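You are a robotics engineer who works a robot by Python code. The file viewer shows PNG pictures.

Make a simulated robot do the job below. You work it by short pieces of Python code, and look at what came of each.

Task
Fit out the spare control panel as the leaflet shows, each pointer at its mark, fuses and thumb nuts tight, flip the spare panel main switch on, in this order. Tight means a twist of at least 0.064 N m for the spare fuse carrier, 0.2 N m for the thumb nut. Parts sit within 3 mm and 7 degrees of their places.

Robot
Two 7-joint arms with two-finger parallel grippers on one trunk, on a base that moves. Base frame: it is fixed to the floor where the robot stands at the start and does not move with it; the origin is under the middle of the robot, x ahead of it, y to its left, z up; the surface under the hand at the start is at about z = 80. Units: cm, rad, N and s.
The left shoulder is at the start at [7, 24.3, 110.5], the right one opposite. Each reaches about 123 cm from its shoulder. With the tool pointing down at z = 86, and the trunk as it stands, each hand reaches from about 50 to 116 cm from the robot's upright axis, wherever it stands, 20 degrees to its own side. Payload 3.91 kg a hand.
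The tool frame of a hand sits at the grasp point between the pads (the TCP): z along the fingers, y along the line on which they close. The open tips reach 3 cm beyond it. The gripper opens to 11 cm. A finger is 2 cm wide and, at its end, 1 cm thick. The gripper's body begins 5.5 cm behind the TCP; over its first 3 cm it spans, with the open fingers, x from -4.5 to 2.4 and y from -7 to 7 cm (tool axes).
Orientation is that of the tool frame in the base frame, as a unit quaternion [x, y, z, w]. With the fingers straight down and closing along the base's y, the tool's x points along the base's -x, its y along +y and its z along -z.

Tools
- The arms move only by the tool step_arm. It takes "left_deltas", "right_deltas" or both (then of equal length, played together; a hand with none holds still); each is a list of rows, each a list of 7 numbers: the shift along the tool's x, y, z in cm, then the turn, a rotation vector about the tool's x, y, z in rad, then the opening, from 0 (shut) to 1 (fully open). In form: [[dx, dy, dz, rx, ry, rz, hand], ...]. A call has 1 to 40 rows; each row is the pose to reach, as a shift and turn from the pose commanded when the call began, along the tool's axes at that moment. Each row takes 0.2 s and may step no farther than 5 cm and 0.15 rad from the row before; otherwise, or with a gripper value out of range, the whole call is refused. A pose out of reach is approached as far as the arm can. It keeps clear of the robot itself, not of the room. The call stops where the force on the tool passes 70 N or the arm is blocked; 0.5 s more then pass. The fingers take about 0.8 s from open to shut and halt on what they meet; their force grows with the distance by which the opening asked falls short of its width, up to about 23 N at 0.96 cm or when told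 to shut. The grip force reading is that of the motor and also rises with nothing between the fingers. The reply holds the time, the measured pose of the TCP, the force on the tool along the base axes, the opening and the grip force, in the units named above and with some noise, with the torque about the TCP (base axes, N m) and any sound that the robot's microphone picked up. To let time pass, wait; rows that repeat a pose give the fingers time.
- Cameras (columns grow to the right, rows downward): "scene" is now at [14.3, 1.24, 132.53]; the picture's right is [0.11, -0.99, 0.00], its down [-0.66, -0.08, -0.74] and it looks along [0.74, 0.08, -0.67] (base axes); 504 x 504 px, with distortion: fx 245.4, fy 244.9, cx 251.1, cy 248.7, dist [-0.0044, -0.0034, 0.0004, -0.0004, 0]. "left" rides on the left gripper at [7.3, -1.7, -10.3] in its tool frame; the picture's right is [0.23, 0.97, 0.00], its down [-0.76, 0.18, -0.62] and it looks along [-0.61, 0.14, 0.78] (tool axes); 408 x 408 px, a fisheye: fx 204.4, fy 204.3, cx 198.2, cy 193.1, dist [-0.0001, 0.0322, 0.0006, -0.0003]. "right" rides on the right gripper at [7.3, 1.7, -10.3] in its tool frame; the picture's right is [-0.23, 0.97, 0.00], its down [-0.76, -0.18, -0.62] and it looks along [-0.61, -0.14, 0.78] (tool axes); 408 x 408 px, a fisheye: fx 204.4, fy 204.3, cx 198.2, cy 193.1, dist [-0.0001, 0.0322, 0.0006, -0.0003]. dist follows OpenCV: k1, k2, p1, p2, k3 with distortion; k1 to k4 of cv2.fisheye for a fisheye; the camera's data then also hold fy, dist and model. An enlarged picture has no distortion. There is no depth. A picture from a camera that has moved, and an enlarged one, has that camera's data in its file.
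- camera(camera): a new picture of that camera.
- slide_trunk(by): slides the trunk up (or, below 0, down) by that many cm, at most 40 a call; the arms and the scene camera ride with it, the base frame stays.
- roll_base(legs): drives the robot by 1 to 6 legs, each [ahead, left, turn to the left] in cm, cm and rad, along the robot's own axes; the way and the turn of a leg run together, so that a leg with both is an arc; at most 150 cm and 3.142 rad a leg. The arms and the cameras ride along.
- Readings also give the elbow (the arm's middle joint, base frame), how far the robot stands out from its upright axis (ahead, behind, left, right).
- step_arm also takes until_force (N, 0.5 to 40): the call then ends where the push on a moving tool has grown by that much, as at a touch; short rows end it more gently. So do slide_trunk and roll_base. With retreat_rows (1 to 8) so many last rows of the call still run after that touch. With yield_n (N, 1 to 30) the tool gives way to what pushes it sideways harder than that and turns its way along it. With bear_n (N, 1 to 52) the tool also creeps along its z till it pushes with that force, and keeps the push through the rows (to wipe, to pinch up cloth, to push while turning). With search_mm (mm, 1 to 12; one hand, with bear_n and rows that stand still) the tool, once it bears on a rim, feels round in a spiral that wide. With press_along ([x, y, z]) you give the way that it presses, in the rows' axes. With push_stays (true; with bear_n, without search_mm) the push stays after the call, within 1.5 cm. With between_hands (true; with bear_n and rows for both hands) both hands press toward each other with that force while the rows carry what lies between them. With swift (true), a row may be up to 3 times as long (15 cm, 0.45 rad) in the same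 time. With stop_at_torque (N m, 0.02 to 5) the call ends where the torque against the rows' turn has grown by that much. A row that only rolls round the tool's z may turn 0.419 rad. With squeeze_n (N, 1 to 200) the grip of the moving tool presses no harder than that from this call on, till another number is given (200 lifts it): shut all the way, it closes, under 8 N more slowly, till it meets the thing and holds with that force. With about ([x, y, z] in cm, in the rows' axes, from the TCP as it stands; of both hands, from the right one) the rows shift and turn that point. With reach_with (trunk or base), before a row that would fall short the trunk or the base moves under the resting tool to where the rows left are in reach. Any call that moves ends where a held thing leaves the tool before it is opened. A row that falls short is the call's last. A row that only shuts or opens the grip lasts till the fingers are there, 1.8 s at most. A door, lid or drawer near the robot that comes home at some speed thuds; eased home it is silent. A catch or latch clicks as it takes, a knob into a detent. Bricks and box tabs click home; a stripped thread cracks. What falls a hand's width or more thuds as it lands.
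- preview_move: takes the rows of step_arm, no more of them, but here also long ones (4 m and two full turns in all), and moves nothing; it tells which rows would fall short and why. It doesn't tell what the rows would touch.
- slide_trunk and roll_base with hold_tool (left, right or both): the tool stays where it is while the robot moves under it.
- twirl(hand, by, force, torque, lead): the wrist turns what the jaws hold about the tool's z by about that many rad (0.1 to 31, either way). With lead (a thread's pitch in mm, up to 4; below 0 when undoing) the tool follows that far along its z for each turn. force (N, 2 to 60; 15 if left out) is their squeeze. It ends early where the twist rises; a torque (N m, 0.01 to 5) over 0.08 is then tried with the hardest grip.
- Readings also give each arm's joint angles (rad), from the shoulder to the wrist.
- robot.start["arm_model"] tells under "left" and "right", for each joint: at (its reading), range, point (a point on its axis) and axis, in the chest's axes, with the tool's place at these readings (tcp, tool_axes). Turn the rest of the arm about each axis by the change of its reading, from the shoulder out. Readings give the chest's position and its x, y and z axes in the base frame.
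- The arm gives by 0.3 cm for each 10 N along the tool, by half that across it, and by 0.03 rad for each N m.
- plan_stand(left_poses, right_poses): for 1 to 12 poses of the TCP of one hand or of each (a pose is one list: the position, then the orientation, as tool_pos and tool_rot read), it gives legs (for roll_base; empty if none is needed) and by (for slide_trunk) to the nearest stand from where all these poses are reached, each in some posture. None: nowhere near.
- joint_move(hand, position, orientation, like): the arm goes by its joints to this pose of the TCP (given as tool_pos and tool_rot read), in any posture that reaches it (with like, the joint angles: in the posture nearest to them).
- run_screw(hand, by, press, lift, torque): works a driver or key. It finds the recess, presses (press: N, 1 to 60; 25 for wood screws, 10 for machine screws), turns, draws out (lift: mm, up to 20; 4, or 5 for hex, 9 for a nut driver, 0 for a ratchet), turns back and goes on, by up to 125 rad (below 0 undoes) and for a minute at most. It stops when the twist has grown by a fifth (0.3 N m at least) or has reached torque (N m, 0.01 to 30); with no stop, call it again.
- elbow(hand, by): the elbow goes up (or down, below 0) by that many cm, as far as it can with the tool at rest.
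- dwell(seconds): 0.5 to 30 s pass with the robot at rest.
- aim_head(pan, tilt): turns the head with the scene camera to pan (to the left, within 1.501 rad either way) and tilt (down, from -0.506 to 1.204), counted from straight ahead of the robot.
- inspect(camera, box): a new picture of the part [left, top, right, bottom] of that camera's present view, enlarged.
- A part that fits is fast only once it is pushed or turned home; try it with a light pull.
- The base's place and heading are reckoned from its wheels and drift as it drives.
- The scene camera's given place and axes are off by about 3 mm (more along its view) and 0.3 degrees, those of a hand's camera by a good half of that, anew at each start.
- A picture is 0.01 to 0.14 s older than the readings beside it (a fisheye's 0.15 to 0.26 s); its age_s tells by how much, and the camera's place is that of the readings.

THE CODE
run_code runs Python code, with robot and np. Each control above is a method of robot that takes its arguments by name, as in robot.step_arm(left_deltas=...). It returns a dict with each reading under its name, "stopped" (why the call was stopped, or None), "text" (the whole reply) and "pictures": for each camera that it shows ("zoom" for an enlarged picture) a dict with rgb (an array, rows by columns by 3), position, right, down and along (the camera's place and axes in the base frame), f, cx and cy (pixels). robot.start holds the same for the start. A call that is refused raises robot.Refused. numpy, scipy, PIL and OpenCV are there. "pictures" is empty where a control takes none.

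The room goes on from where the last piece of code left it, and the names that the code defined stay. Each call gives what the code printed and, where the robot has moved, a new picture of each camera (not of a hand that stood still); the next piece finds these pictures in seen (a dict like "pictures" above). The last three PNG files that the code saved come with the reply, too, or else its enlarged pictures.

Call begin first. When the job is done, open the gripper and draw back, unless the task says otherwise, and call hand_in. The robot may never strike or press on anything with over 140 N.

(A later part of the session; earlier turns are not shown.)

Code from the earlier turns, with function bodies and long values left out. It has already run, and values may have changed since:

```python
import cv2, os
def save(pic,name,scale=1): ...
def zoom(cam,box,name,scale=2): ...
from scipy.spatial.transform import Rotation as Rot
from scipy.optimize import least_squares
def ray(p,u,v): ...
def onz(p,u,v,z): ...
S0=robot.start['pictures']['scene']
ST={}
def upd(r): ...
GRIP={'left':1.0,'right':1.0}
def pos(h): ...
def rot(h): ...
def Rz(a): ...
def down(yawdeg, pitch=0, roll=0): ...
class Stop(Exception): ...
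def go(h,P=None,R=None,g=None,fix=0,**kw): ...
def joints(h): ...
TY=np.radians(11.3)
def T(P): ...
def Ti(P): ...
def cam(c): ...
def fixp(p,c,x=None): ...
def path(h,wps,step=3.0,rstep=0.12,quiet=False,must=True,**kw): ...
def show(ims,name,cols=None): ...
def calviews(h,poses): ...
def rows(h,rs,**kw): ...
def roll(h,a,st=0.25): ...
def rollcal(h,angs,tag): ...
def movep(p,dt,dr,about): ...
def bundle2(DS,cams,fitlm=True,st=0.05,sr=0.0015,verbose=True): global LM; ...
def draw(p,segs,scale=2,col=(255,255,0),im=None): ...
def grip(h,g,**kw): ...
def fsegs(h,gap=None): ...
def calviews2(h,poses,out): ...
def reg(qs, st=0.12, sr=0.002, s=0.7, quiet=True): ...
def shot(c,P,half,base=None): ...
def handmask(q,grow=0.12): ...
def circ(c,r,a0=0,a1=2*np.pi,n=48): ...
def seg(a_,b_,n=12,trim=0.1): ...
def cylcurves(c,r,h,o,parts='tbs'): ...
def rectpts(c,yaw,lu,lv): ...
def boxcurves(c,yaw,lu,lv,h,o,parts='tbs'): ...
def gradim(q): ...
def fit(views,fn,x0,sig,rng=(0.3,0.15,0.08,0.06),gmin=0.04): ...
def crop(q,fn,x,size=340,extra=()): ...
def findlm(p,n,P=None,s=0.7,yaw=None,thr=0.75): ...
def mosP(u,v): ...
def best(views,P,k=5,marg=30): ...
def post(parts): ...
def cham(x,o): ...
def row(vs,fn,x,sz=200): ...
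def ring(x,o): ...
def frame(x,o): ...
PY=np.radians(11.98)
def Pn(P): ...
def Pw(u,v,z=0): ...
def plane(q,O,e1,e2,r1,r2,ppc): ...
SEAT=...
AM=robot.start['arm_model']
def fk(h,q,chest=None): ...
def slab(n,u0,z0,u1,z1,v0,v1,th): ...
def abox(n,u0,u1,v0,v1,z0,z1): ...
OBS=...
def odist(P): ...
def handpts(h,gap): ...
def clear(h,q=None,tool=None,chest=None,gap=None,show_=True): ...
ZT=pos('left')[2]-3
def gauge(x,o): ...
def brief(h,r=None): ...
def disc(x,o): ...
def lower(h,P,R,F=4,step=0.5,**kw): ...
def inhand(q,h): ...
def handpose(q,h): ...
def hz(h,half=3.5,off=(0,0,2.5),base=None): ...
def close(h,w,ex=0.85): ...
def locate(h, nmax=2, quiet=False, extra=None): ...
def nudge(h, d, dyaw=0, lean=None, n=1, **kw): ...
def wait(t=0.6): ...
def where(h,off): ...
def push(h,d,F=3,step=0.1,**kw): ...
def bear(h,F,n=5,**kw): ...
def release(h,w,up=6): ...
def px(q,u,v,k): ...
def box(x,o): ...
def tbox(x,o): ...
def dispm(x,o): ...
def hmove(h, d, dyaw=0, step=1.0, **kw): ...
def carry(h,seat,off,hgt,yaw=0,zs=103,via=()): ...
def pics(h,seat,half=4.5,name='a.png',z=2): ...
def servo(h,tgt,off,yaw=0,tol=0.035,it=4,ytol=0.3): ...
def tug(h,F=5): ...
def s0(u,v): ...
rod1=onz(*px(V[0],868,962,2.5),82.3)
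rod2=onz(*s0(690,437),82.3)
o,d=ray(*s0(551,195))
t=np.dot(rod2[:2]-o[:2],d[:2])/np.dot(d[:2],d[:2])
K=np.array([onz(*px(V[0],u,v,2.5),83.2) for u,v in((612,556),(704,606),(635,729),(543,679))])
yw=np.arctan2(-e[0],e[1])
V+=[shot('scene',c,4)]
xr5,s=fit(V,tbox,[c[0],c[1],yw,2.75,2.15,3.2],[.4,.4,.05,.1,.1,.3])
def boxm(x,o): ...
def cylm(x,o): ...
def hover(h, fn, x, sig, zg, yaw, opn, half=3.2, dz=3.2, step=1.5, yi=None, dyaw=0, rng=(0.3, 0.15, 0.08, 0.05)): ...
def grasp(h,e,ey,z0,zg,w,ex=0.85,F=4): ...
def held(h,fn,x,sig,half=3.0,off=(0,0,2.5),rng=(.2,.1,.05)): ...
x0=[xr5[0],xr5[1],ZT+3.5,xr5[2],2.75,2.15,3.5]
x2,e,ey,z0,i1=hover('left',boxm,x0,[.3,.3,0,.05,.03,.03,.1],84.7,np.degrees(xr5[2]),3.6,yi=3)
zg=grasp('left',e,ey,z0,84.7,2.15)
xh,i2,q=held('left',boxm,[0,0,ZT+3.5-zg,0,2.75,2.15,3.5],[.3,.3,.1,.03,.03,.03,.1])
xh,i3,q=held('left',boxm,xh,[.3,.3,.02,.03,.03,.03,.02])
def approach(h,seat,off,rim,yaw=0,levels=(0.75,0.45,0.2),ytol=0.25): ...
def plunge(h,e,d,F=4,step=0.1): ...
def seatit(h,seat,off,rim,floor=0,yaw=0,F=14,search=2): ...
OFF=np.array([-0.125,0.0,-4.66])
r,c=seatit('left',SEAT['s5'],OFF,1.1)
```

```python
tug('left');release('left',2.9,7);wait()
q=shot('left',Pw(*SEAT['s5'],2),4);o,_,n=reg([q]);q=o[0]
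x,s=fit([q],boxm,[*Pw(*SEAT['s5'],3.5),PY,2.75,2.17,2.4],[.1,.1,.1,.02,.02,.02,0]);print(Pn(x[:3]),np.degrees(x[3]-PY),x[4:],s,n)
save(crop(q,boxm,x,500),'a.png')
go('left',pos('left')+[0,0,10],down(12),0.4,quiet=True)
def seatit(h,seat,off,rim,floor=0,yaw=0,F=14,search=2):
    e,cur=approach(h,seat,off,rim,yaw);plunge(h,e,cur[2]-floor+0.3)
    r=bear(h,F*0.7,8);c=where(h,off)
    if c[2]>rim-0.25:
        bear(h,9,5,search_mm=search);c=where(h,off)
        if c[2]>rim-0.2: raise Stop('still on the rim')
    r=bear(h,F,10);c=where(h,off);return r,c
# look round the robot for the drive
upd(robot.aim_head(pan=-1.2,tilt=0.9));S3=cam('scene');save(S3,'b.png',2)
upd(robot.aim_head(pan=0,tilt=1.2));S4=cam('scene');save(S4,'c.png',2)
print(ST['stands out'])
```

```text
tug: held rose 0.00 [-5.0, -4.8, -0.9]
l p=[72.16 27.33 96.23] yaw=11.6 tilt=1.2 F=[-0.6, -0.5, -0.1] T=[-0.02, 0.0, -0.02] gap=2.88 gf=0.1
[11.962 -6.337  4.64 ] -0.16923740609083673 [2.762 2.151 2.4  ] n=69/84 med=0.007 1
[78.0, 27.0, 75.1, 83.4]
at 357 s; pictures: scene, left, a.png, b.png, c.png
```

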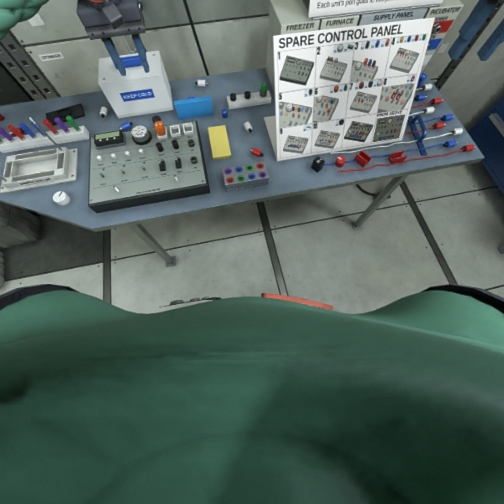

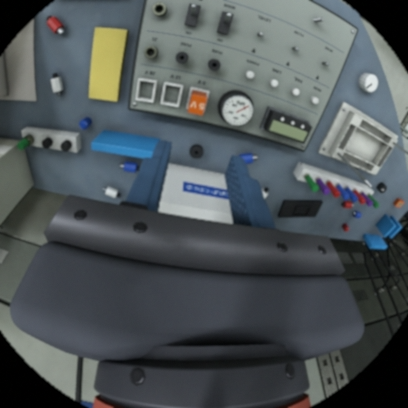

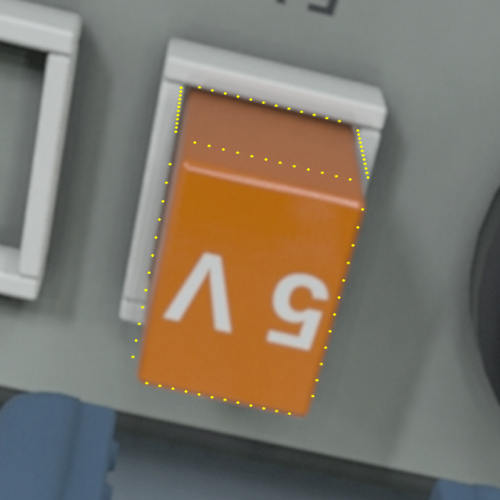

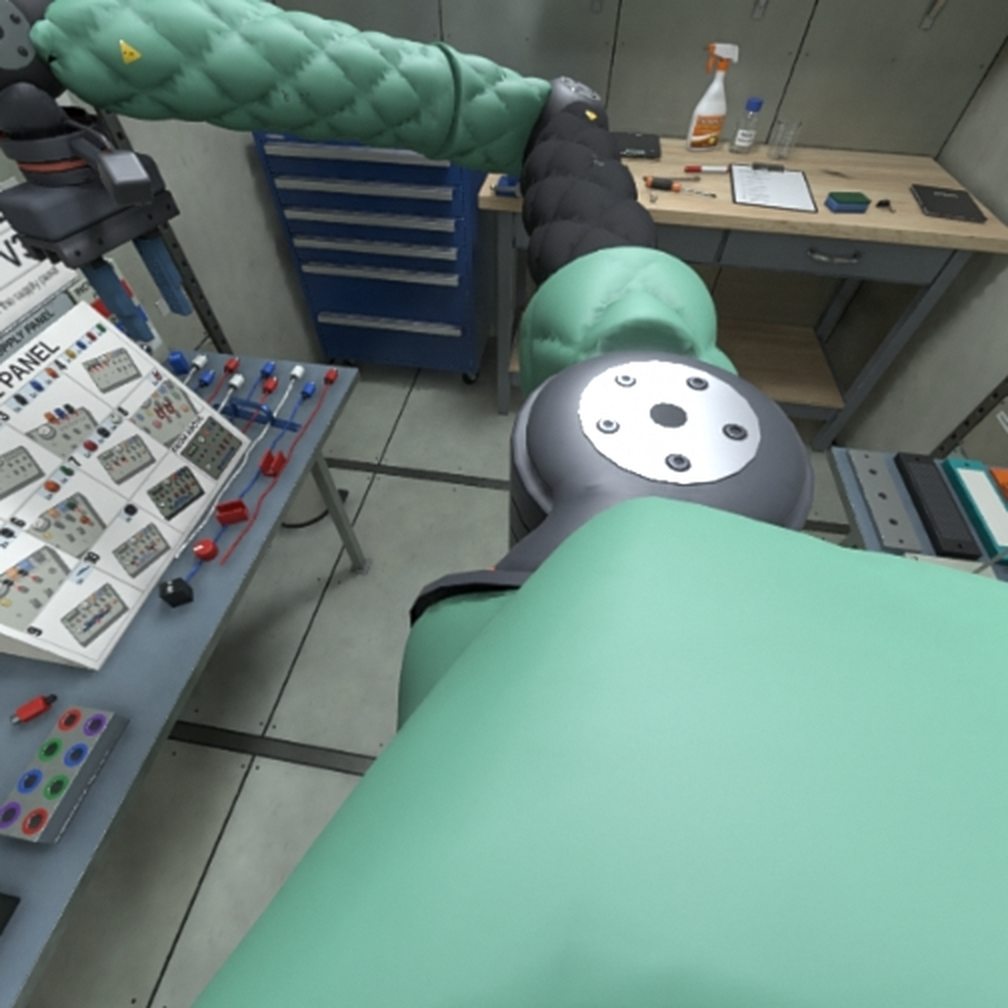

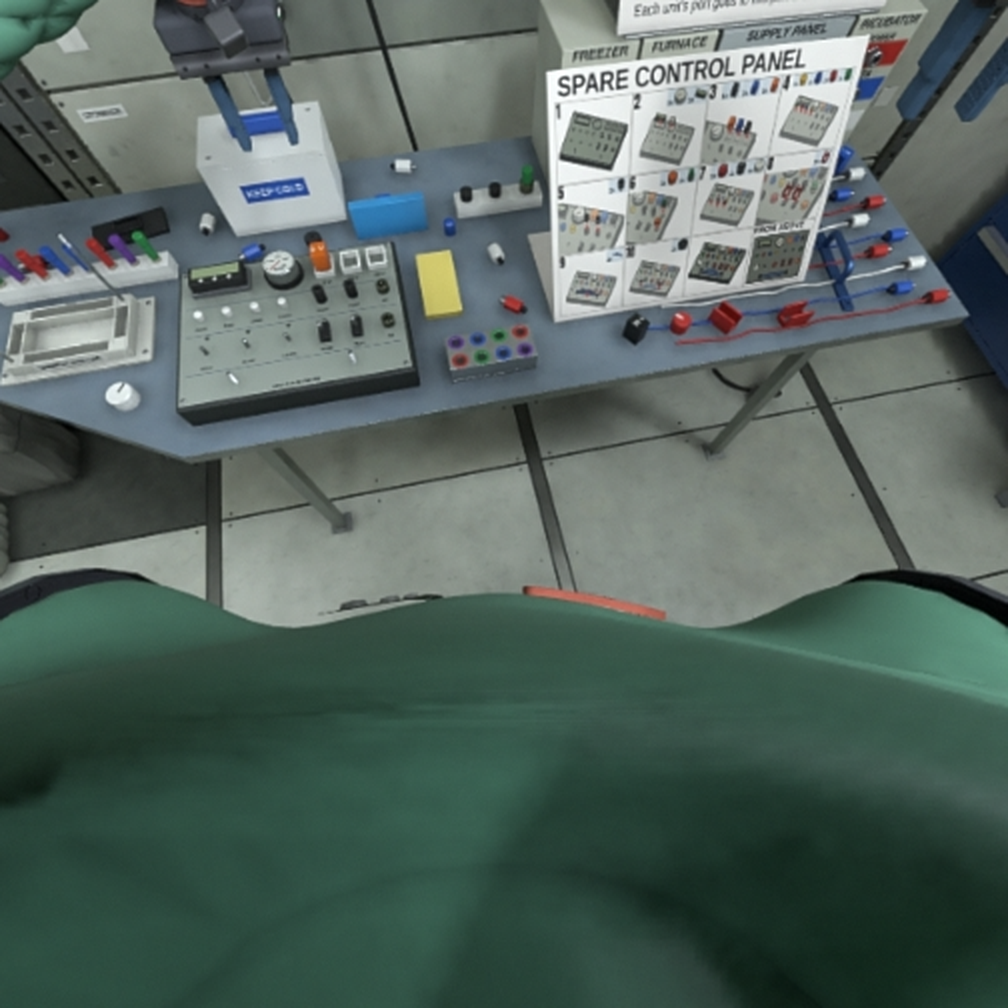

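```python
print('side table corner',onz(S3,831/2,449/2,80),T(onz(S3,831/2,449/2,80)),T(onz(S3,862/2,550/2,80)),'bench',T(onz(S3,479/2,200/2,90)),'cab',T(onz(S3,470/2,383/2,0)),T(onz(S3,330/2,365/2,0)),'leg',T(onz(S4,712/2,452/2,0)),T(onz(S4,343/2,522/2,0)))
print('robot now',T([0.2,0.34,0]))
def ik(h,P,R,chest,ez,q0=None):
    lim=np.array(AM[h]['range']);q0=np.clip(np.array(q0 if q0 is not None else ([1.5,.8,-1.6,1.5,1.2,-1,0.5] if h=='left' else [1.5,.6,-1.6,1.5,-1.2,1,-1.5])),lim[:,0]+.01,lim[:,1]-.01)
    def res(q):
        pts,tp,tR=fk(h,q,chest);return np.r_[tp-P,20*Rot.from_matrix(tR.T@R).as_rotvec(),0.2*(pts[3][2]-ez)]
    s=least_squares(res,q0,bounds=(lim[:,0],lim[:,1]));return s.x,np.linalg.norm(res(s.x)[:6])
for su,sv,cz in((-42,-10,146),(-42,-25,146),(-38,-20,146)):
    ch=(Ti([su,sv,cz]),Rz(TY));print('stand',su,sv,cz)
    for n,h,P,yw in(('relay12','right',(24.7,-60.2,84.7),11),('nut2','right',(18,-49,83.3),11),('yellow','right',(24.8,-34.2,83.9),11),('cap','right',(23.2,-16.6,83.9),11),('cap','left',(23.2,-16.6,83.9),11)):
        for ez in(cz-8,cz):
            q,e=ik(h,Ti(P),down(yw),ch,ez);pts,_,_=fk(h,q,ch);print(' ',n,h[0],ez,'err %.2f'%e,q.round(2),T(pts[3]).round(0),end=' ');clear(h,q,chest=ch,gap=3.5)
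```

```text
side table corner [-24.952 -86.636  80.   ] [-103.66   -59.038   80.   ] [-103.293  -37.005   80.   ] bench [ -24.121 -129.186   90.   ] cab [ -10.249 -162.482    0.   ] [  57.723 -163.542    0.   ] leg [  4.485 -61.111   0.   ] [ 3.851 57.227  0.   ]
robot now [-61.953  21.323   0.   ]
stand -42 -10 146
  relay12 r 138 err 0.00 [ 1.38  1.03 -2.17  1.6  -1.72  0.82 -2.48] [ -6. -79. 138.] clear right [(-0.8, 'body', 'ports'), (-0.0, 'neck', 'ports'), (0.5, 'body', 'rack'), (1.2, 'wrist', 'rack')]
  relay12 r 146 err 0.04 [ 1.62  0.9  -2.57  1.6  -1.55  0.62 -2.46] [ -0. -75. 144.] clear right [(-0.8, 'body', 'ports'), (-0.0, 'neck', 'ports'), (0.5, 'body', 'rack'), (1.2, 'wrist', 'rack')]
  nut2 r 138 err 0.00 [ 1.41  0.96 -2.28  1.8  -1.93  0.8  -2.11] [ -3. -77. 138.] clear right [(3.0, 'wrist', 'leaflet'), (3.1, 'fore', 'leaflet'), (3.2, 'cam', 'leaflet'), (4.3, 'neck', 'leaflet')]
  nut2 r 146 err 0.07 [ 1.59  0.83 -2.57  1.8  -1.87  0.63 -2.02] [  2. -73. 143.] clear right [(3.0, 'wrist', 'leaflet'), (3.1, 'fore', 'leaflet'), (3.3, 'cam', 'leaflet'), (4.3, 'neck', 'leaflet')]
  yellow r 138 err 0.00 [ 1.45  0.66 -2.29  1.7  -1.83  0.81 -1.96] [  8. -66. 138.] clear right [(-0.7, 'body', 'ports'), (-0.1, 'neck', 'ports'), (0.4, 'body', 'rack'), (0.7, 'wrist', 'rack')]
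  yellow r 146 err 0.05 [ 1.6   0.52 -2.57  1.7  -1.71  0.6  -1.89] [ 12. -59. 144.] clear right [(-0.7, 'body', 'ports'), (-0.1, 'neck', 'ports'), (0.4, 'body', 'rack'), (0.7, 'wrist', 'rack')]
  cap r 138 err 0.00 [ 1.46  0.37 -2.32  1.68 -1.81  0.81 -1.69] [ 15. -51. 138.] clear right [(0.5, 'body', 'ports'), (1.5, 'neck', 'ports'), (2.0, 'body', 'rack'), (2.1, 'cam', 'leaflet')]
  cap r 146 err 0.05 [ 1.6   0.21 -2.57  1.68 -1.67  0.59 -1.64] [ 18. -44. 145.] clear right [(0.5, 'body', 'ports'), (1.5, 'neck', 'ports'), (2.0, 'body', 'rack'), (2.0, 'cam', 'leaflet')]
  cap l 138 err 0.00 [ 1.47  0.14 -2.33  1.56  1.44 -0.8   1.51] [ 18.  19. 138.] clear left [(0.5, 'body', 'ports'), (1.5, 'neck', 'ports'), (2.0, 'body', 'rack'), (2.0, 'cam', 'leaflet')]
  cap l 146 err 0.05 [ 1.6  -0.03 -2.57  1.56  1.65 -0.57  1.52] [ 18.  11. 145.] clear left [(0.5, 'body', 'ports'), (1.5, 'neck', 'ports'), (2.0, 'body', 'rack'), (2.0, 'cam', 'leaflet')]
stand -42 -25 146
  relay12 r 138 err 0.00 [ 1.42  0.85 -2.23  1.7  -1.82  0.83 -2.16] [  1. -88. 138.] clear right [(-0.8, 'body', 'ports'), (-0.0, 'neck', 'ports'), (0.5, 'body', 'rack'), (1.2, 'wrist', 'rack')]
  relay12 r 146 err 0.04 [ 1.62  0.7  -2.57  1.7  -1.68  0.62 -2.1 ] [  7. -83. 145.] clear right [(-0.8, 'body', 'ports'), (-0.0, 'neck', 'ports'), (0.5, 'body', 'rack'), (1.2, 'wrist', 'rack')]
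  nut2 r 138 err 0.00 [ 1.45  0.7  -2.34  1.84 -1.98  0.8  -1.8 ] [  7. -82. 138.] clear right [(3.0, 'wrist', 'leaflet'), (3.1, 'fore', 'leaflet'), (3.2, 'cam', 'leaflet'), (4.3, 'neck', 'leaflet')]
  nut2 r 146 err 0.08 [ 1.58  0.57 -2.57  1.84 -1.92  0.63 -1.69] [ 11. -77. 143.] clear right [(3.0, 'wrist', 'leaflet'), (3.1, 'fore', 'leaflet'), (3.2, 'cam', 'leaflet'), (4.3, 'neck', 'leaflet')]
  yellow r 138 err 0.00 [ 1.46  0.41 -2.32  1.66 -1.79  0.81 -1.76] [ 14. -68. 138.] clear right [(-0.7, 'body', 'ports'), (-0.1, 'neck', 'ports'), (0.4, 'body', 'rack'), (0.7, 'wrist', 'rack')]
  yellow r 146 err 0.05 [ 1.6   0.25 -2.57  1.66 -1.64  0.59 -1.71] [ 17. -61. 145.] clear right [(-0.7, 'body', 'ports'), (-0.1, 'neck', 'ports'), (0.4, 'body', 'rack'), (0.7, 'wrist', 'rack')]
  cap r 138 err 0.00 [ 1.47  0.09 -2.34  1.54 -1.67  0.8  -1.61] [ 18. -52. 138.] clear right [(0.5, 'body', 'ports'), (1.5, 'neck', 'ports'), (2.0, 'body', 'rack'), (2.1, 'cam', 'leaflet')]
  cap r 146 err 0.06 [ 1.6  -0.06 -2.57  1.54 -1.46  0.58 -1.61] [ 18. -44. 145.] clear right [(0.5, 'body', 'ports'), (1.5, 'neck', 'ports'), (2.0, 'body', 'rack'), (2.0, 'cam', 'leaflet')]
  cap l 138 err 0.00 [ 1.46  0.41 -2.32  1.69  1.32 -0.81  1.42] [ 14.  18. 138.] clear left [(0.5, 'body', 'ports'), (1.5, 'neck', 'ports'), (2.0, 'fore', 'leaflet'), (2.0, 'body', 'rack')]
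  cap l 146 err 0.04 [ 1.6   0.25 -2.57  1.69  1.46 -0.59  1.48] [ 17.  10. 145.] clear left [(0.5, 'body', 'ports'), (1.5, 'neck', 'ports'), (2.0, 'body', 'rack'), (2.0, 'cam', 'leaflet')]
stand -38 -20 146
  relay12 r 138 err 0.00 [ 1.4   0.97 -2.22  1.76 -1.88  0.84 -2.2 ] [  0. -87. 138.] clear right [(-0.8, 'body', 'ports'), (-0.0, 'neck', 'ports'), (0.5, 'body', 'rack'), (1.2, 'wrist', 'rack')]
  relay12 r 146 err 0.04 [ 1.62  0.83 -2.57  1.76 -1.77  0.63 -2.12] [  6. -83. 144.] clear right [(-0.8, 'body', 'ports'), (-0.0, 'neck', 'ports'), (0.5, 'body', 'rack'), (1.2, 'wrist', 'rack')]
  nut2 r 138 err 0.00 [ 1.44  0.82 -2.35  1.91 -2.06  0.81 -1.81] [  6. -82. 138.] clear right [(3.0, 'wrist', 'leaflet'), (3.1, 'fore', 'leaflet'), (3.2, 'cam', 'leaflet'), (4.3, 'neck', 'leaflet')]
  nut2 r 146 err 0.10 [ 1.57  0.7  -2.57  1.91 -2.03  0.66 -1.7 ] [ 11. -78. 143.] clear right [(3.0, 'wrist', 'leaflet'), (3.1, 'fore', 'leaflet'), (3.3, 'cam', 'leaflet'), (4.3, 'neck', 'leaflet')]
  yellow r 138 err 0.00 [ 1.46  0.52 -2.33  1.77 -1.9   0.82 -1.71] [ 16. -69. 138.] clear right [(-0.7, 'body', 'ports'), (-0.1, 'neck', 'ports'), (0.4, 'body', 'rack'), (0.7, 'wrist', 'rack')]
  yellow r 146 err 0.06 [ 1.6   0.36 -2.57  1.77 -1.8   0.61 -1.63] [ 20. -62. 144.] clear right [(-0.7, 'body', 'ports'), (-0.1, 'neck', 'ports'), (0.4, 'body', 'rack'), (0.7, 'wrist', 'rack')]
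  cap r 138 err 0.00 [ 1.47  0.19 -2.34  1.68 -1.81  0.81 -1.52] [ 21. -52. 138.] clear right [(0.5, 'body', 'ports'), (1.5, 'neck', 'ports'), (2.0, 'body', 'rack'), (2.1, 'cam', 'leaflet')]
  cap r 146 err 0.05 [ 1.61  0.03 -2.57  1.68 -1.66  0.58 -1.46] [ 22. -44. 145.] clear right [(0.5, 'body', 'ports'), (1.5, 'neck', 'ports'), (2.0, 'body', 'rack'), (2.0, 'cam', 'leaflet')]
  cap l 138 err 0.00 [ 1.46  0.33 -2.34  1.74  1.27 -0.81  1.57] [ 20.  19. 138.] clear left [(0.5, 'body', 'ports'), (1.5, 'neck', 'ports'), (2.0, 'body', 'rack'), (2.0, 'cam', 'leaflet')]
  cap l 146 err 0.05 [ 1.6   0.16 -2.57  1.74  1.38 -0.59  1.65] [ 22.  11. 145.] clear left [(0.5, 'body', 'ports'), (1.5, 'neck', 'ports'), (2.0, 'body', 'rack'), (2.0, 'cam', 'leaflet')]
at 357 s; pictures: none, as the robot has not moved
```

```python
go('left',[55,62,112],down(12),quiet=True)
upd(robot.aim_head(pan=0.0,tilt=0.8))
go('right',[62,-24,98],down(11),0.4);clear('right');joints('right');wait()
V=[shot('right',[62.5,-20.3,82],4.5),shot('right',[64,-30,82],9),shot('scene',[62.5,-20.3,82],4)]
show([cv2.resize(q['rgb'],(560,560),interpolation=cv2.INTER_CUBIC) for q in V],'a.png')
```

```text
r p=[ 62.02 -23.97  97.96] yaw=10.9 tilt=0.1 F=[0.1, 1.0, -0.8] T=[0.03, 0.03, 0.01] gap=4.38 gf=0.0
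clear right [(11.6, 'fing', 'leaflet'), (12.8, 'body', 'leaflet'), (16.4, 'neck', 'leaflet'), (18.8, 'wrist', 'leaflet')]
right [1.302, 1.016, -1.396, 2.182, -1.721, 1.604, -2.182] elbow [37.44, -68.35, 115.91] chest [0.72, 0.29, 123.87] base [0.2, 0.34, 0.004]
at 366 s; pictures: scene, right, left, a.png
```

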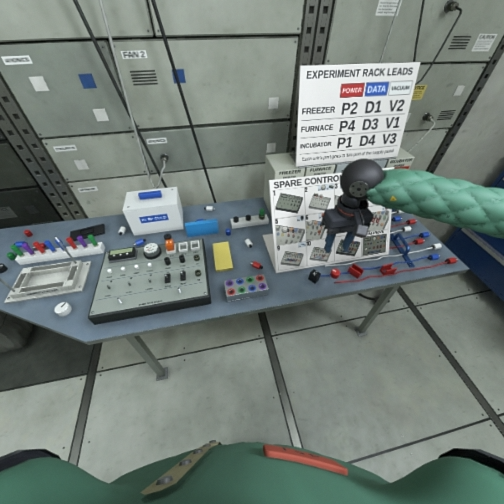

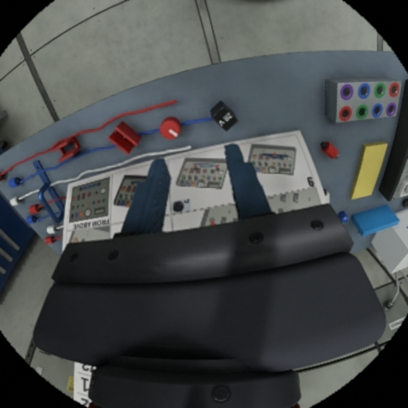

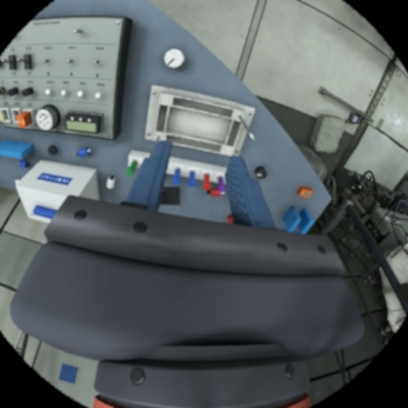

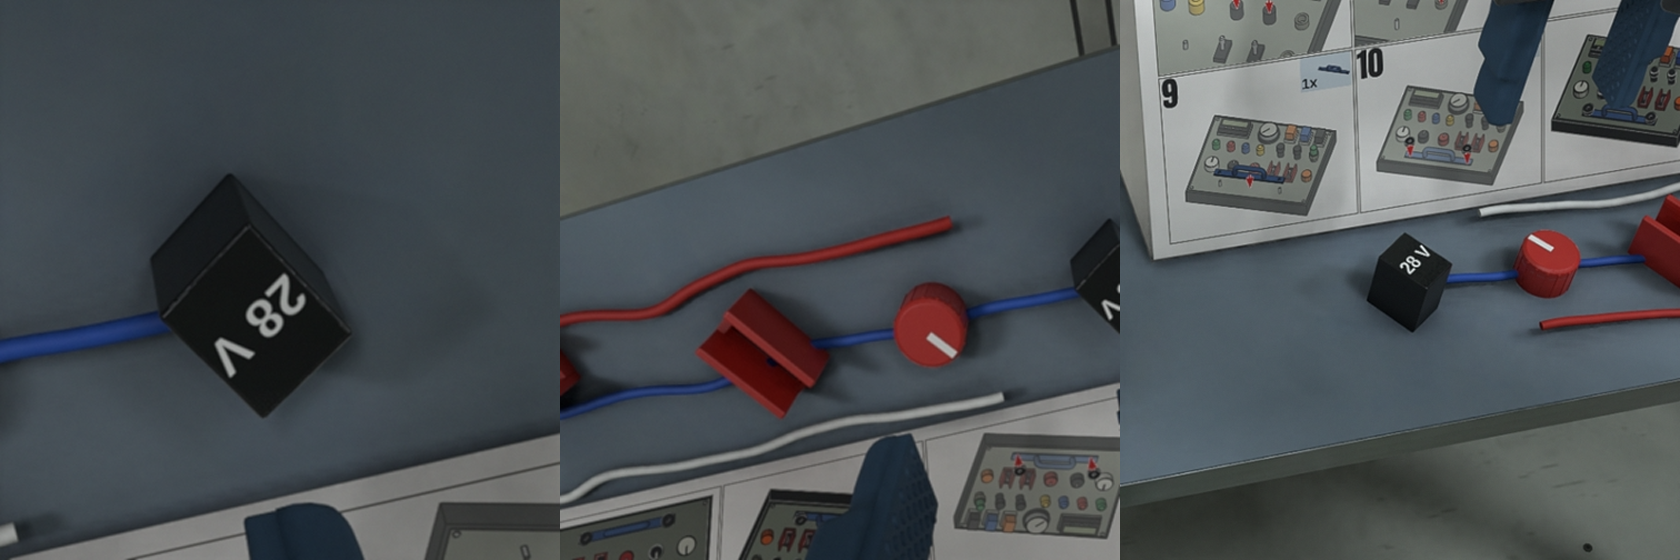

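```python
def boxs(x,o):
    # silhouette of a box only
    c=np.array(x[:3]);K=rectpts(c,x[3],x[4],x[5]);dz=np.array([0,0,x[6]]);out=[];vis=[]
    for i in range(4):
        a_,b_=K[i],K[(i+1)%4];m=(a_+b_)/2;nn=(m-c)/np.linalg.norm(m-c);vis.append(np.dot(np.array(o)-m,nn)>0)
        out.append(seg(a_-dz,b_-dz,trim=.15) if vis[-1] else seg(a_,b_,trim=.15))
    for i in range(4):
        if vis[i]!=vis[i-1]: out.append(seg(K[i],K[i]-dz,trim=.15))
    return out
k=560/408
K=np.array([onz(*px(V[0],u,v,k),83.5) for u,v in((162,316),(248,228),(350,335),(264,417))]);c=K.mean(0);e=K[1]-K[0];yw=np.arctan2(-e[0],e[1]);print(c,np.degrees(yw),np.linalg.norm(K[1]-K[0]),np.linalg.norm(K[2]-K[1]))
x0,s=fit([V[0],V[2]],boxs,[c[0],c[1],83.5,yw,2.72,2.15,3.5],[.3,.3,.05,.05,.03,.03,.05]);print(x0,np.degrees(x0[3]),s)
x2,e,ey,z0,i1=hover('right',boxs,x0,[.3,.3,0,.05,.03,.03,.05],84.9,np.degrees(x0[3]),3.6,yi=3)
zg=grasp('right',e,ey,z0,84.9,2.15);clear('right')
r=hmove('right',[0,0,10],step=1.5);brief('right',r);wait()
xh,i2,q=held('right',boxs,[0,0,ZT+3.5-zg,0,2.72,2.15,3.5],[.3,.3,.03,.01,.03,.03,.01]);print(ZT-zg)
show([i1,i2],'a.png')
```

```text
[ 62.417 -20.611  83.5  ] 44.09024804857675 2.030337949836702 2.6698762365838467
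[ 62.38  -20.61   83.555   0.782   2.734   2.155   3.488] 44.80209503223099 n=144/144 med=0.011
clear right [(4.3, 'fing', 'leaflet'), (4.4, 'body', 'leaflet'), (9.5, 'neck', 'leaflet'), (13.0, 'wrist', 'leaflet')]
hover fit [ 62.46  -20.456  83.555   0.784   2.741   2.062   3.608] n=69/72 med=0.005 err [ 0.041 -0.02 ] yaw 0.26 z 88.29271938815148
r p=[ 62.67 -20.49  84.74] yaw=45.2 tilt=0.3 F=[-1.2, -0.3, 0.6] T=[0.01, -0.01, 0.05] gap=2.10 gf=19.5
clear right [(2.4, 'body', 'leaflet'), (2.7, 'fing', 'leaflet'), (7.5, 'neck', 'leaflet'), (11.0, 'wrist', 'leaflet')]
r p=[ 62.63 -20.47  94.91] yaw=45.2 tilt=0.3 F=[0.7, 0.4, -0.1] T=[0.0, 0.02, 0.0] gap=2.10 gf=19.7
held [ 0.038 -0.009 -1.273  0.006  2.774  2.168  3.5  ] n=35/72 med=0.003
-4.780000000000015
at 377 s; pictures: scene, right, a.png
```

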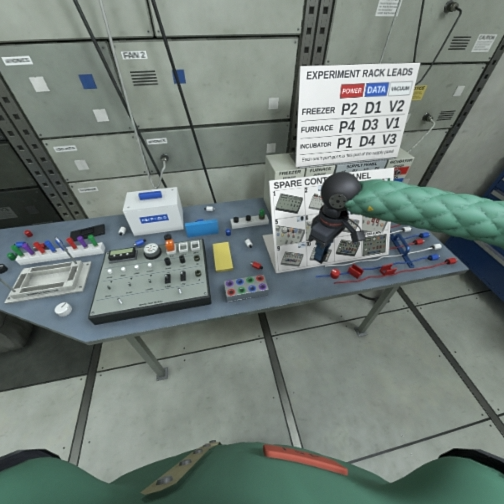

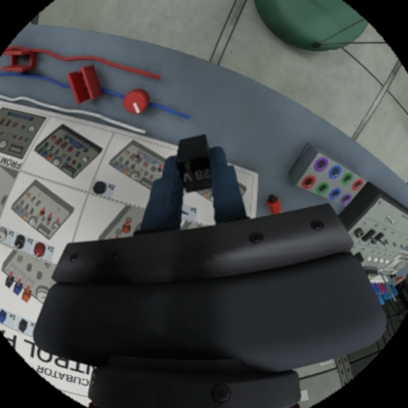

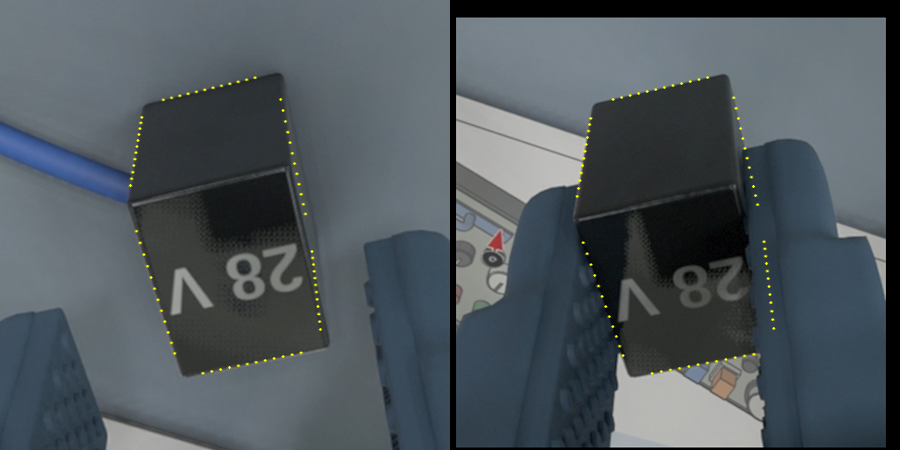

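```python
def chest(): return (np.array(ST['chest position']),np.array(ST['chest axes']).T)
def pclear(h,P,R,dz=(-10,0),gap=None):
    for d in dz:
        q,e=ik(h,np.array(P,float),R,chest(),ST['chest position'][2]+d,ST[h+'_joint angles']);print(' pred err %.2f'%e,q.round(2),end=' ');clear(h,q,gap=gap)
OFF=np.array([0.04,0.0,-4.78])
pclear('right',Pw(*SEAT['s28'],4.8),down(12))
carry('right',SEAT['s28'],OFF,2.0,zs=102,via=[[60,0,102]]);joints('right')
upd(robot.aim_head(pan=0.3,tilt=0.75))
r,c=seatit('right',SEAT['s28'],OFF,1.1)
pics('right',SEAT['s28'],4.5)
```

```text
pred err 0.00 [ 1.39  0.15 -1.63  1.52 -1.74  1.47 -1.97] clear right [(7.3, 'body', 'coldbox'), (7.6, 'fore', 'leaflet'), (9.8, 'neck', 'coldbox'), (11.4, 'fing', 'coldbox')]
 pred err 0.00 [ 1.6   0.11 -1.89  1.52 -1.52  1.25 -1.96] clear right [(7.3, 'body', 'coldbox'), (9.5, 'fore', 'leaflet'), (9.8, 'neck', 'coldbox'), (11.4, 'fing', 'coldbox')]
r p=[73.02 19.09 91.63] yaw=12.2 tilt=0.4 F=[0.3, 0.4, -0.4] T=[-0.02, -0.03, -0.01] gap=2.10 gf=20.1
clear right [(7.6, 'body', 'coldbox'), (8.2, 'fore', 'leaflet'), (11.2, 'neck', 'coldbox'), (11.5, 'fing', 'coldbox')]
right [1.333, 0.171, -1.518, 1.564, -1.817, 1.576, -1.967] elbow [59.33, -29.83, 111.29] chest [0.97, 0.56, 124.06] base [0.2, 0.34, 0.004]
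 n=9 err [0.073 0.065] above rim 1.23 yaw -0.16 lean [-0.186  0.208]
 n=9 err [-0.063 -0.074] above rim 0.75 yaw -0.16 lean [-0.26  0.19]
 n=9 err [ 0.012 -0.081] above rim 0.41 yaw -0.16 lean [-0.248  0.145]
 n=9 err [ 0.067 -0.024] above rim 0.16 yaw -0.17 lean [-0.222  0.231]
r p=[73.23 19.19 90.04] yaw=12.2 tilt=0.1 F=[-0.7, 1.4, -0.4] T=[0.04, 0.04, -0.01] gap=2.10 gf=19.3 | stopped in row 7 (right hand): the force on the tool changed by as much as was asked
r p=[73.16 19.18 89.83] yaw=12.2 tilt=0.1 F=[-2.0, 1.2, 9.4] T=[0.0, 0.09, 0.03] gap=2.10 gf=19.3
 part at [ 12.35  -14.184   0.509] n 9 yaw 0.18 F [-2.8, 0.7, 8.5]
r p=[73.2  19.23 89.63] yaw=12.3 tilt=0.1 F=[-3.0, 0.4, 12.7] T=[-0.02, 0.13, -0.02] gap=2.10 gf=19.7
 part at [ 12.35  -14.184   0.402] n 9 yaw 0.19 F [-2.3, -0.2, 13.4]
at 397 s; pictures: scene, right, a.png
```

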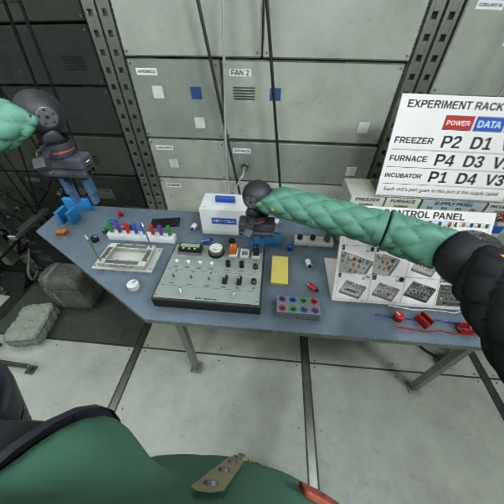

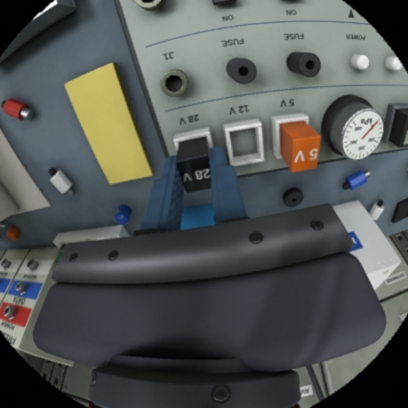

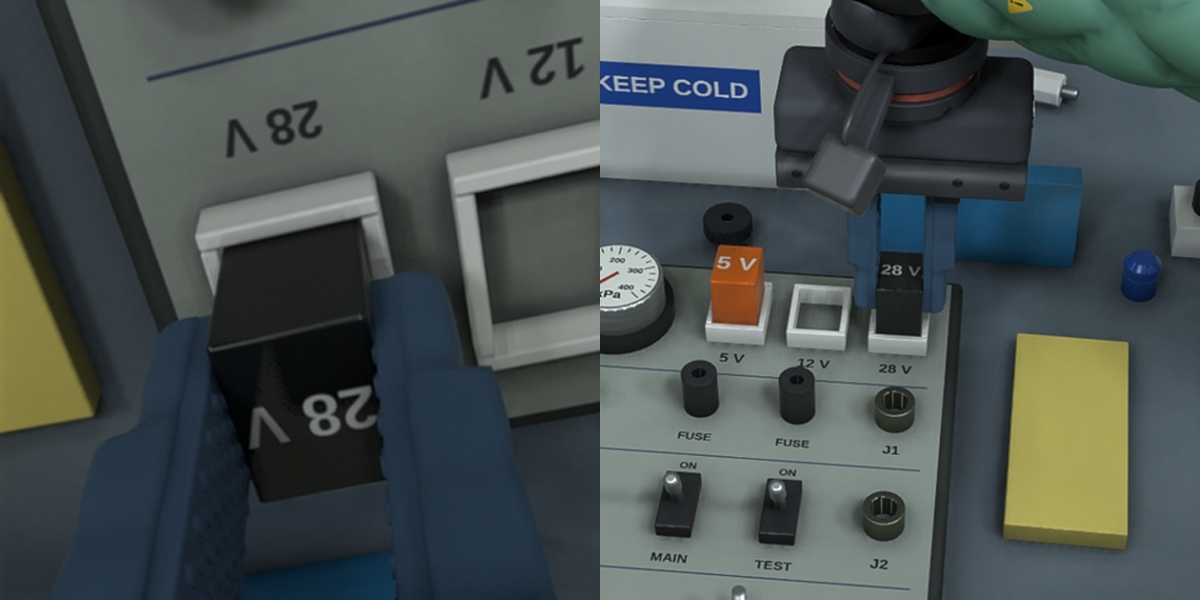

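```python
r=bear('right',20,15);c=where('right',OFF)
xh2,i2,q=held('right',boxcurves and (lambda x,o:boxcurves(np.array(x[:3]),x[3],x[4],x[5],x[6],o,'t')),xh,[0.01,.1,.3,.01,0,0,0]);save(i2,'a.png')
```

```text
r p=[73.18 19.31 89.34] yaw=12.3 tilt=0.1 F=[-3.1, -0.8, 19.8] T=[-0.05, 0.17, 0.03] gap=2.10 gf=19.0 | heard: snap
 part at [ 12.352 -14.186  -0.06 ] n 9 yaw 0.20 F [-2.8, -1.6, 21.0]
held [ 0.359 -0.009 -1.697  0.01   2.774  2.168  3.5  ] n=20/48 med=0.002
at 401 s; pictures: scene, right, a.png
```

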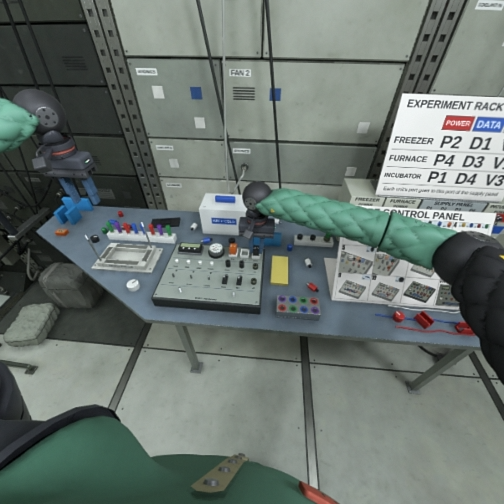

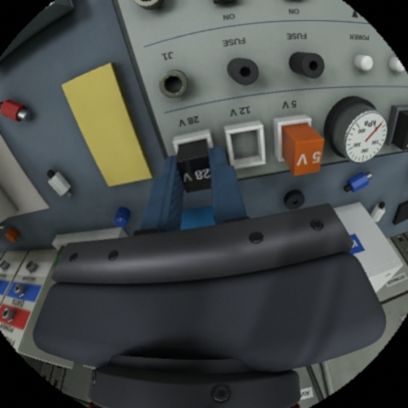

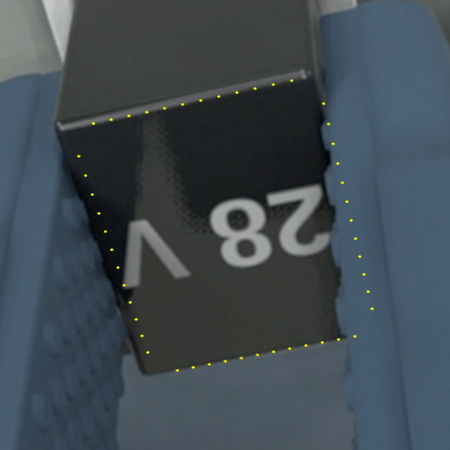

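```python
tug('right');release('right',2.9,7)
path('right',[(pos('right')+[0,0,8],down(12),0.35),([52,-12,108],down(0))],quiet=True)
go('left',[48,45,110],down(0),0.35,quiet=True)
r=upd(robot.slide_trunk(by=146-ST['chest position'][2]));brief('right',r);brief('left');print(ST['trunk travel left (down, up)'],ST['stands out'])
b=ST['robot x, y, heading'];d=Rz(-TY)@(Ti([-42,-18,0])-[b[0],b[1],0])
r=upd(robot.roll_base(legs=[[0,0,float(TY-b[2])],[float(d[0]),float(d[1]),0]]));brief('right',r);joints('right');print(T([*ST['robot x, y, heading'][:2],0]))
upd(robot.aim_head(pan=-0.1,tilt=0.95));wait()
S5=fixp(cam('scene'),'scene')
def obssegs():
    out=[]
    for n,c,hs,a_ in OBS[:5]:
        R_=Rot.from_rotvec([0,a_,0]).as_matrix();V_=lambda s:Ti(c+R_@(hs*np.array(s)))
        for sx in(-1,1): out.append([V_((sx,a,b)) for a,b in((1,1),(1,-1),(-1,-1),(-1,1),(1,1))])
    return [np.concatenate([seg(s[i],s[i+1],8,0) for i in range(4)]) for s in out]
save(draw(S5,obssegs(),2.2),'a.png')
```

```text
tug: held rose 0.01 [-1.9, 1.1, -0.3]
r p=[73.05 19.22 96.27] yaw=11.6 tilt=0.2 F=[0.4, 0.4, 1.1] T=[0.0, -0.02, -0.04] gap=2.91 gf=0.1
r p=[ 52.42 -12.05 129.72] yaw=0.2 tilt=0.2 F=[0.0, -0.6, -0.5] T=[-0.03, -0.01, 0.02] gap=3.79 gf=0.1
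l p=[ 48.02  45.08 131.78] yaw=0.1 tilt=0.3 F=[-0.1, 0.2, -0.4] T=[-0.02, 0.02, 0.01] gap=3.79 gf=0.1
[-89.8, 4.2] [57.4, 27.0, 87.1, 69.7]
r p=[ 80.77 -35.48 129.47] yaw=11.5 tilt=0.2 F=[0.5, -0.3, -0.2] T=[0.03, 0.02, 0.0] gap=3.79 gf=0.0
right [1.415, 0.817, -1.323, 2.363, -1.555, 1.74, -1.613] elbow [84.23, -84.45, 140.22] chest [27.53, -33.66, 145.68] base [26.77, -33.71, 0.197]
[-42.57  -17.273   0.   ]
at 424 s; pictures: scene, right, left, a.png
```

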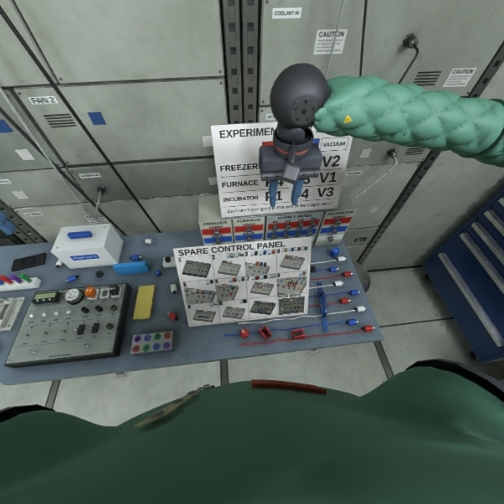

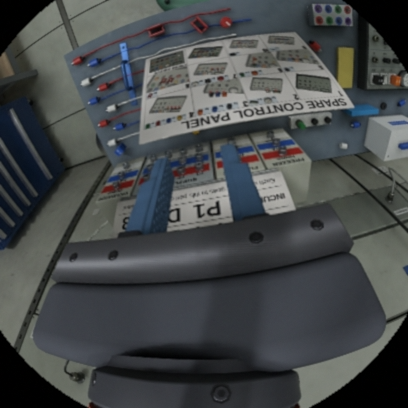

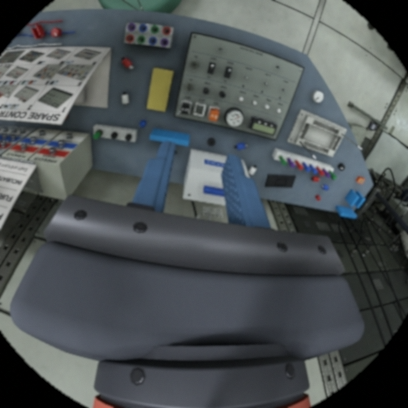

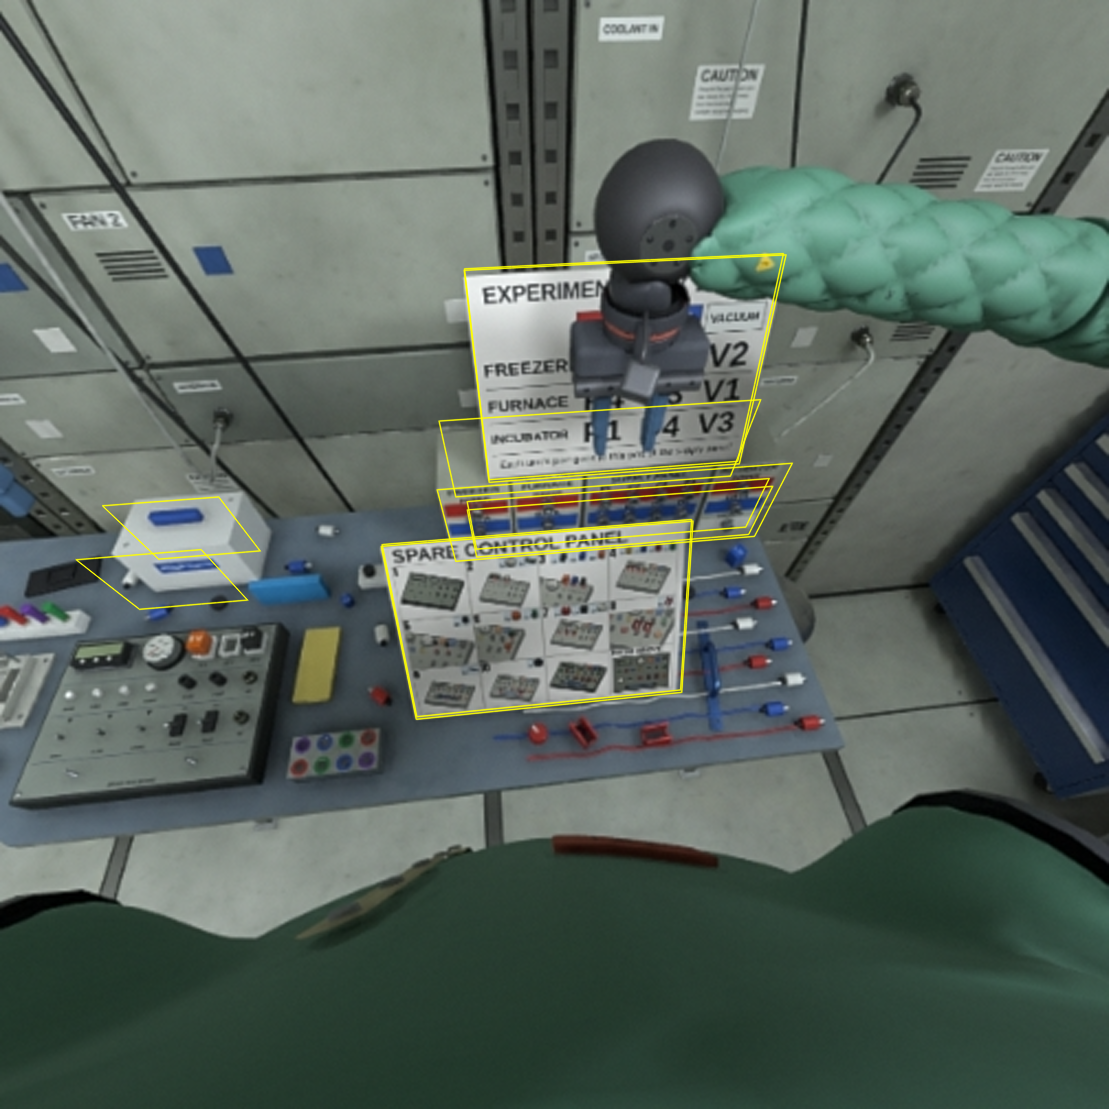

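```python
def tgo(h,P,yaw=0,pitch=0,roll=0,g=None,**kw):
    r=go(h,Ti(P),down(np.degrees(TY)+yaw,pitch,roll),g,quiet=True,**kw);wait();print(T(pos(h)),ST[h+'_joint angles'],T(ST[h+'_elbow']),end=' ');clear(h);return r
GP=[]
tgo('right',[26,-22,113]);b_=fixp(cam('right'),'right');GP+=[shot('right',Ti([24,-20,84]),11,b_),shot('right',Ti([24,-34,84]),11,b_)]
tgo('right',[27,-40,112]);b_=fixp(cam('right'),'right');GP+=[shot('right',Ti([24,-34,84]),11,b_),shot('right',Ti([22,-52,84]),13,b_)]
tgo('right',[22,-58,103]);b_=fixp(cam('right'),'right');GP+=[shot('right',Ti([24,-57,84]),9,b_),shot('right',Ti([20,-38,86]),14,b_)]
def big(q,s=2,g=0.7): return (255*(cv2.resize(q['rgb'],None,fx=s,fy=s,interpolation=cv2.INTER_CUBIC)/255.)**g).astype(np.uint8)
show([big(q) for q in GP[:2]],'a.png');show([big(q) for q in GP[2:4]],'b.png');show([big(q) for q in GP[4:]],'c.png')
```

```text
[ 26.085 -21.845 113.06 ] [1.265, 0.606, -1.461, 1.932, -1.833, 1.593, -1.838] [  9.259 -69.41  131.68 ] clear right [(5.1, 'body', 'sign'), (6.3, 'fing', 'sign'), (7.6, 'neck', 'sign'), (8.4, 'wrist', 'sign')]
[ 26.847 -40.129 111.84 ] [1.244, 0.908, -1.45, 1.977, -1.81, 1.52, -2.077] [ -1.055 -81.728 133.97 ] clear right [(4.1, 'body', 'sign'), (5.2, 'fing', 'sign'), (6.5, 'neck', 'sign'), (7.3, 'wrist', 'sign')]
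[ 21.948 -58.015 103.18 ] [1.124, 1.189, -1.497, 1.97, -1.868, 1.326, -2.334] [-14.35  -90.186 135.69 ] clear right [(6.2, 'fing', 'ports'), (6.5, 'body', 'sign'), (6.7, 'fing', 'rack'), (8.0, 'fing', 'sign')]
at 432 s; pictures: scene, right, a.png, b.png, c.png
```

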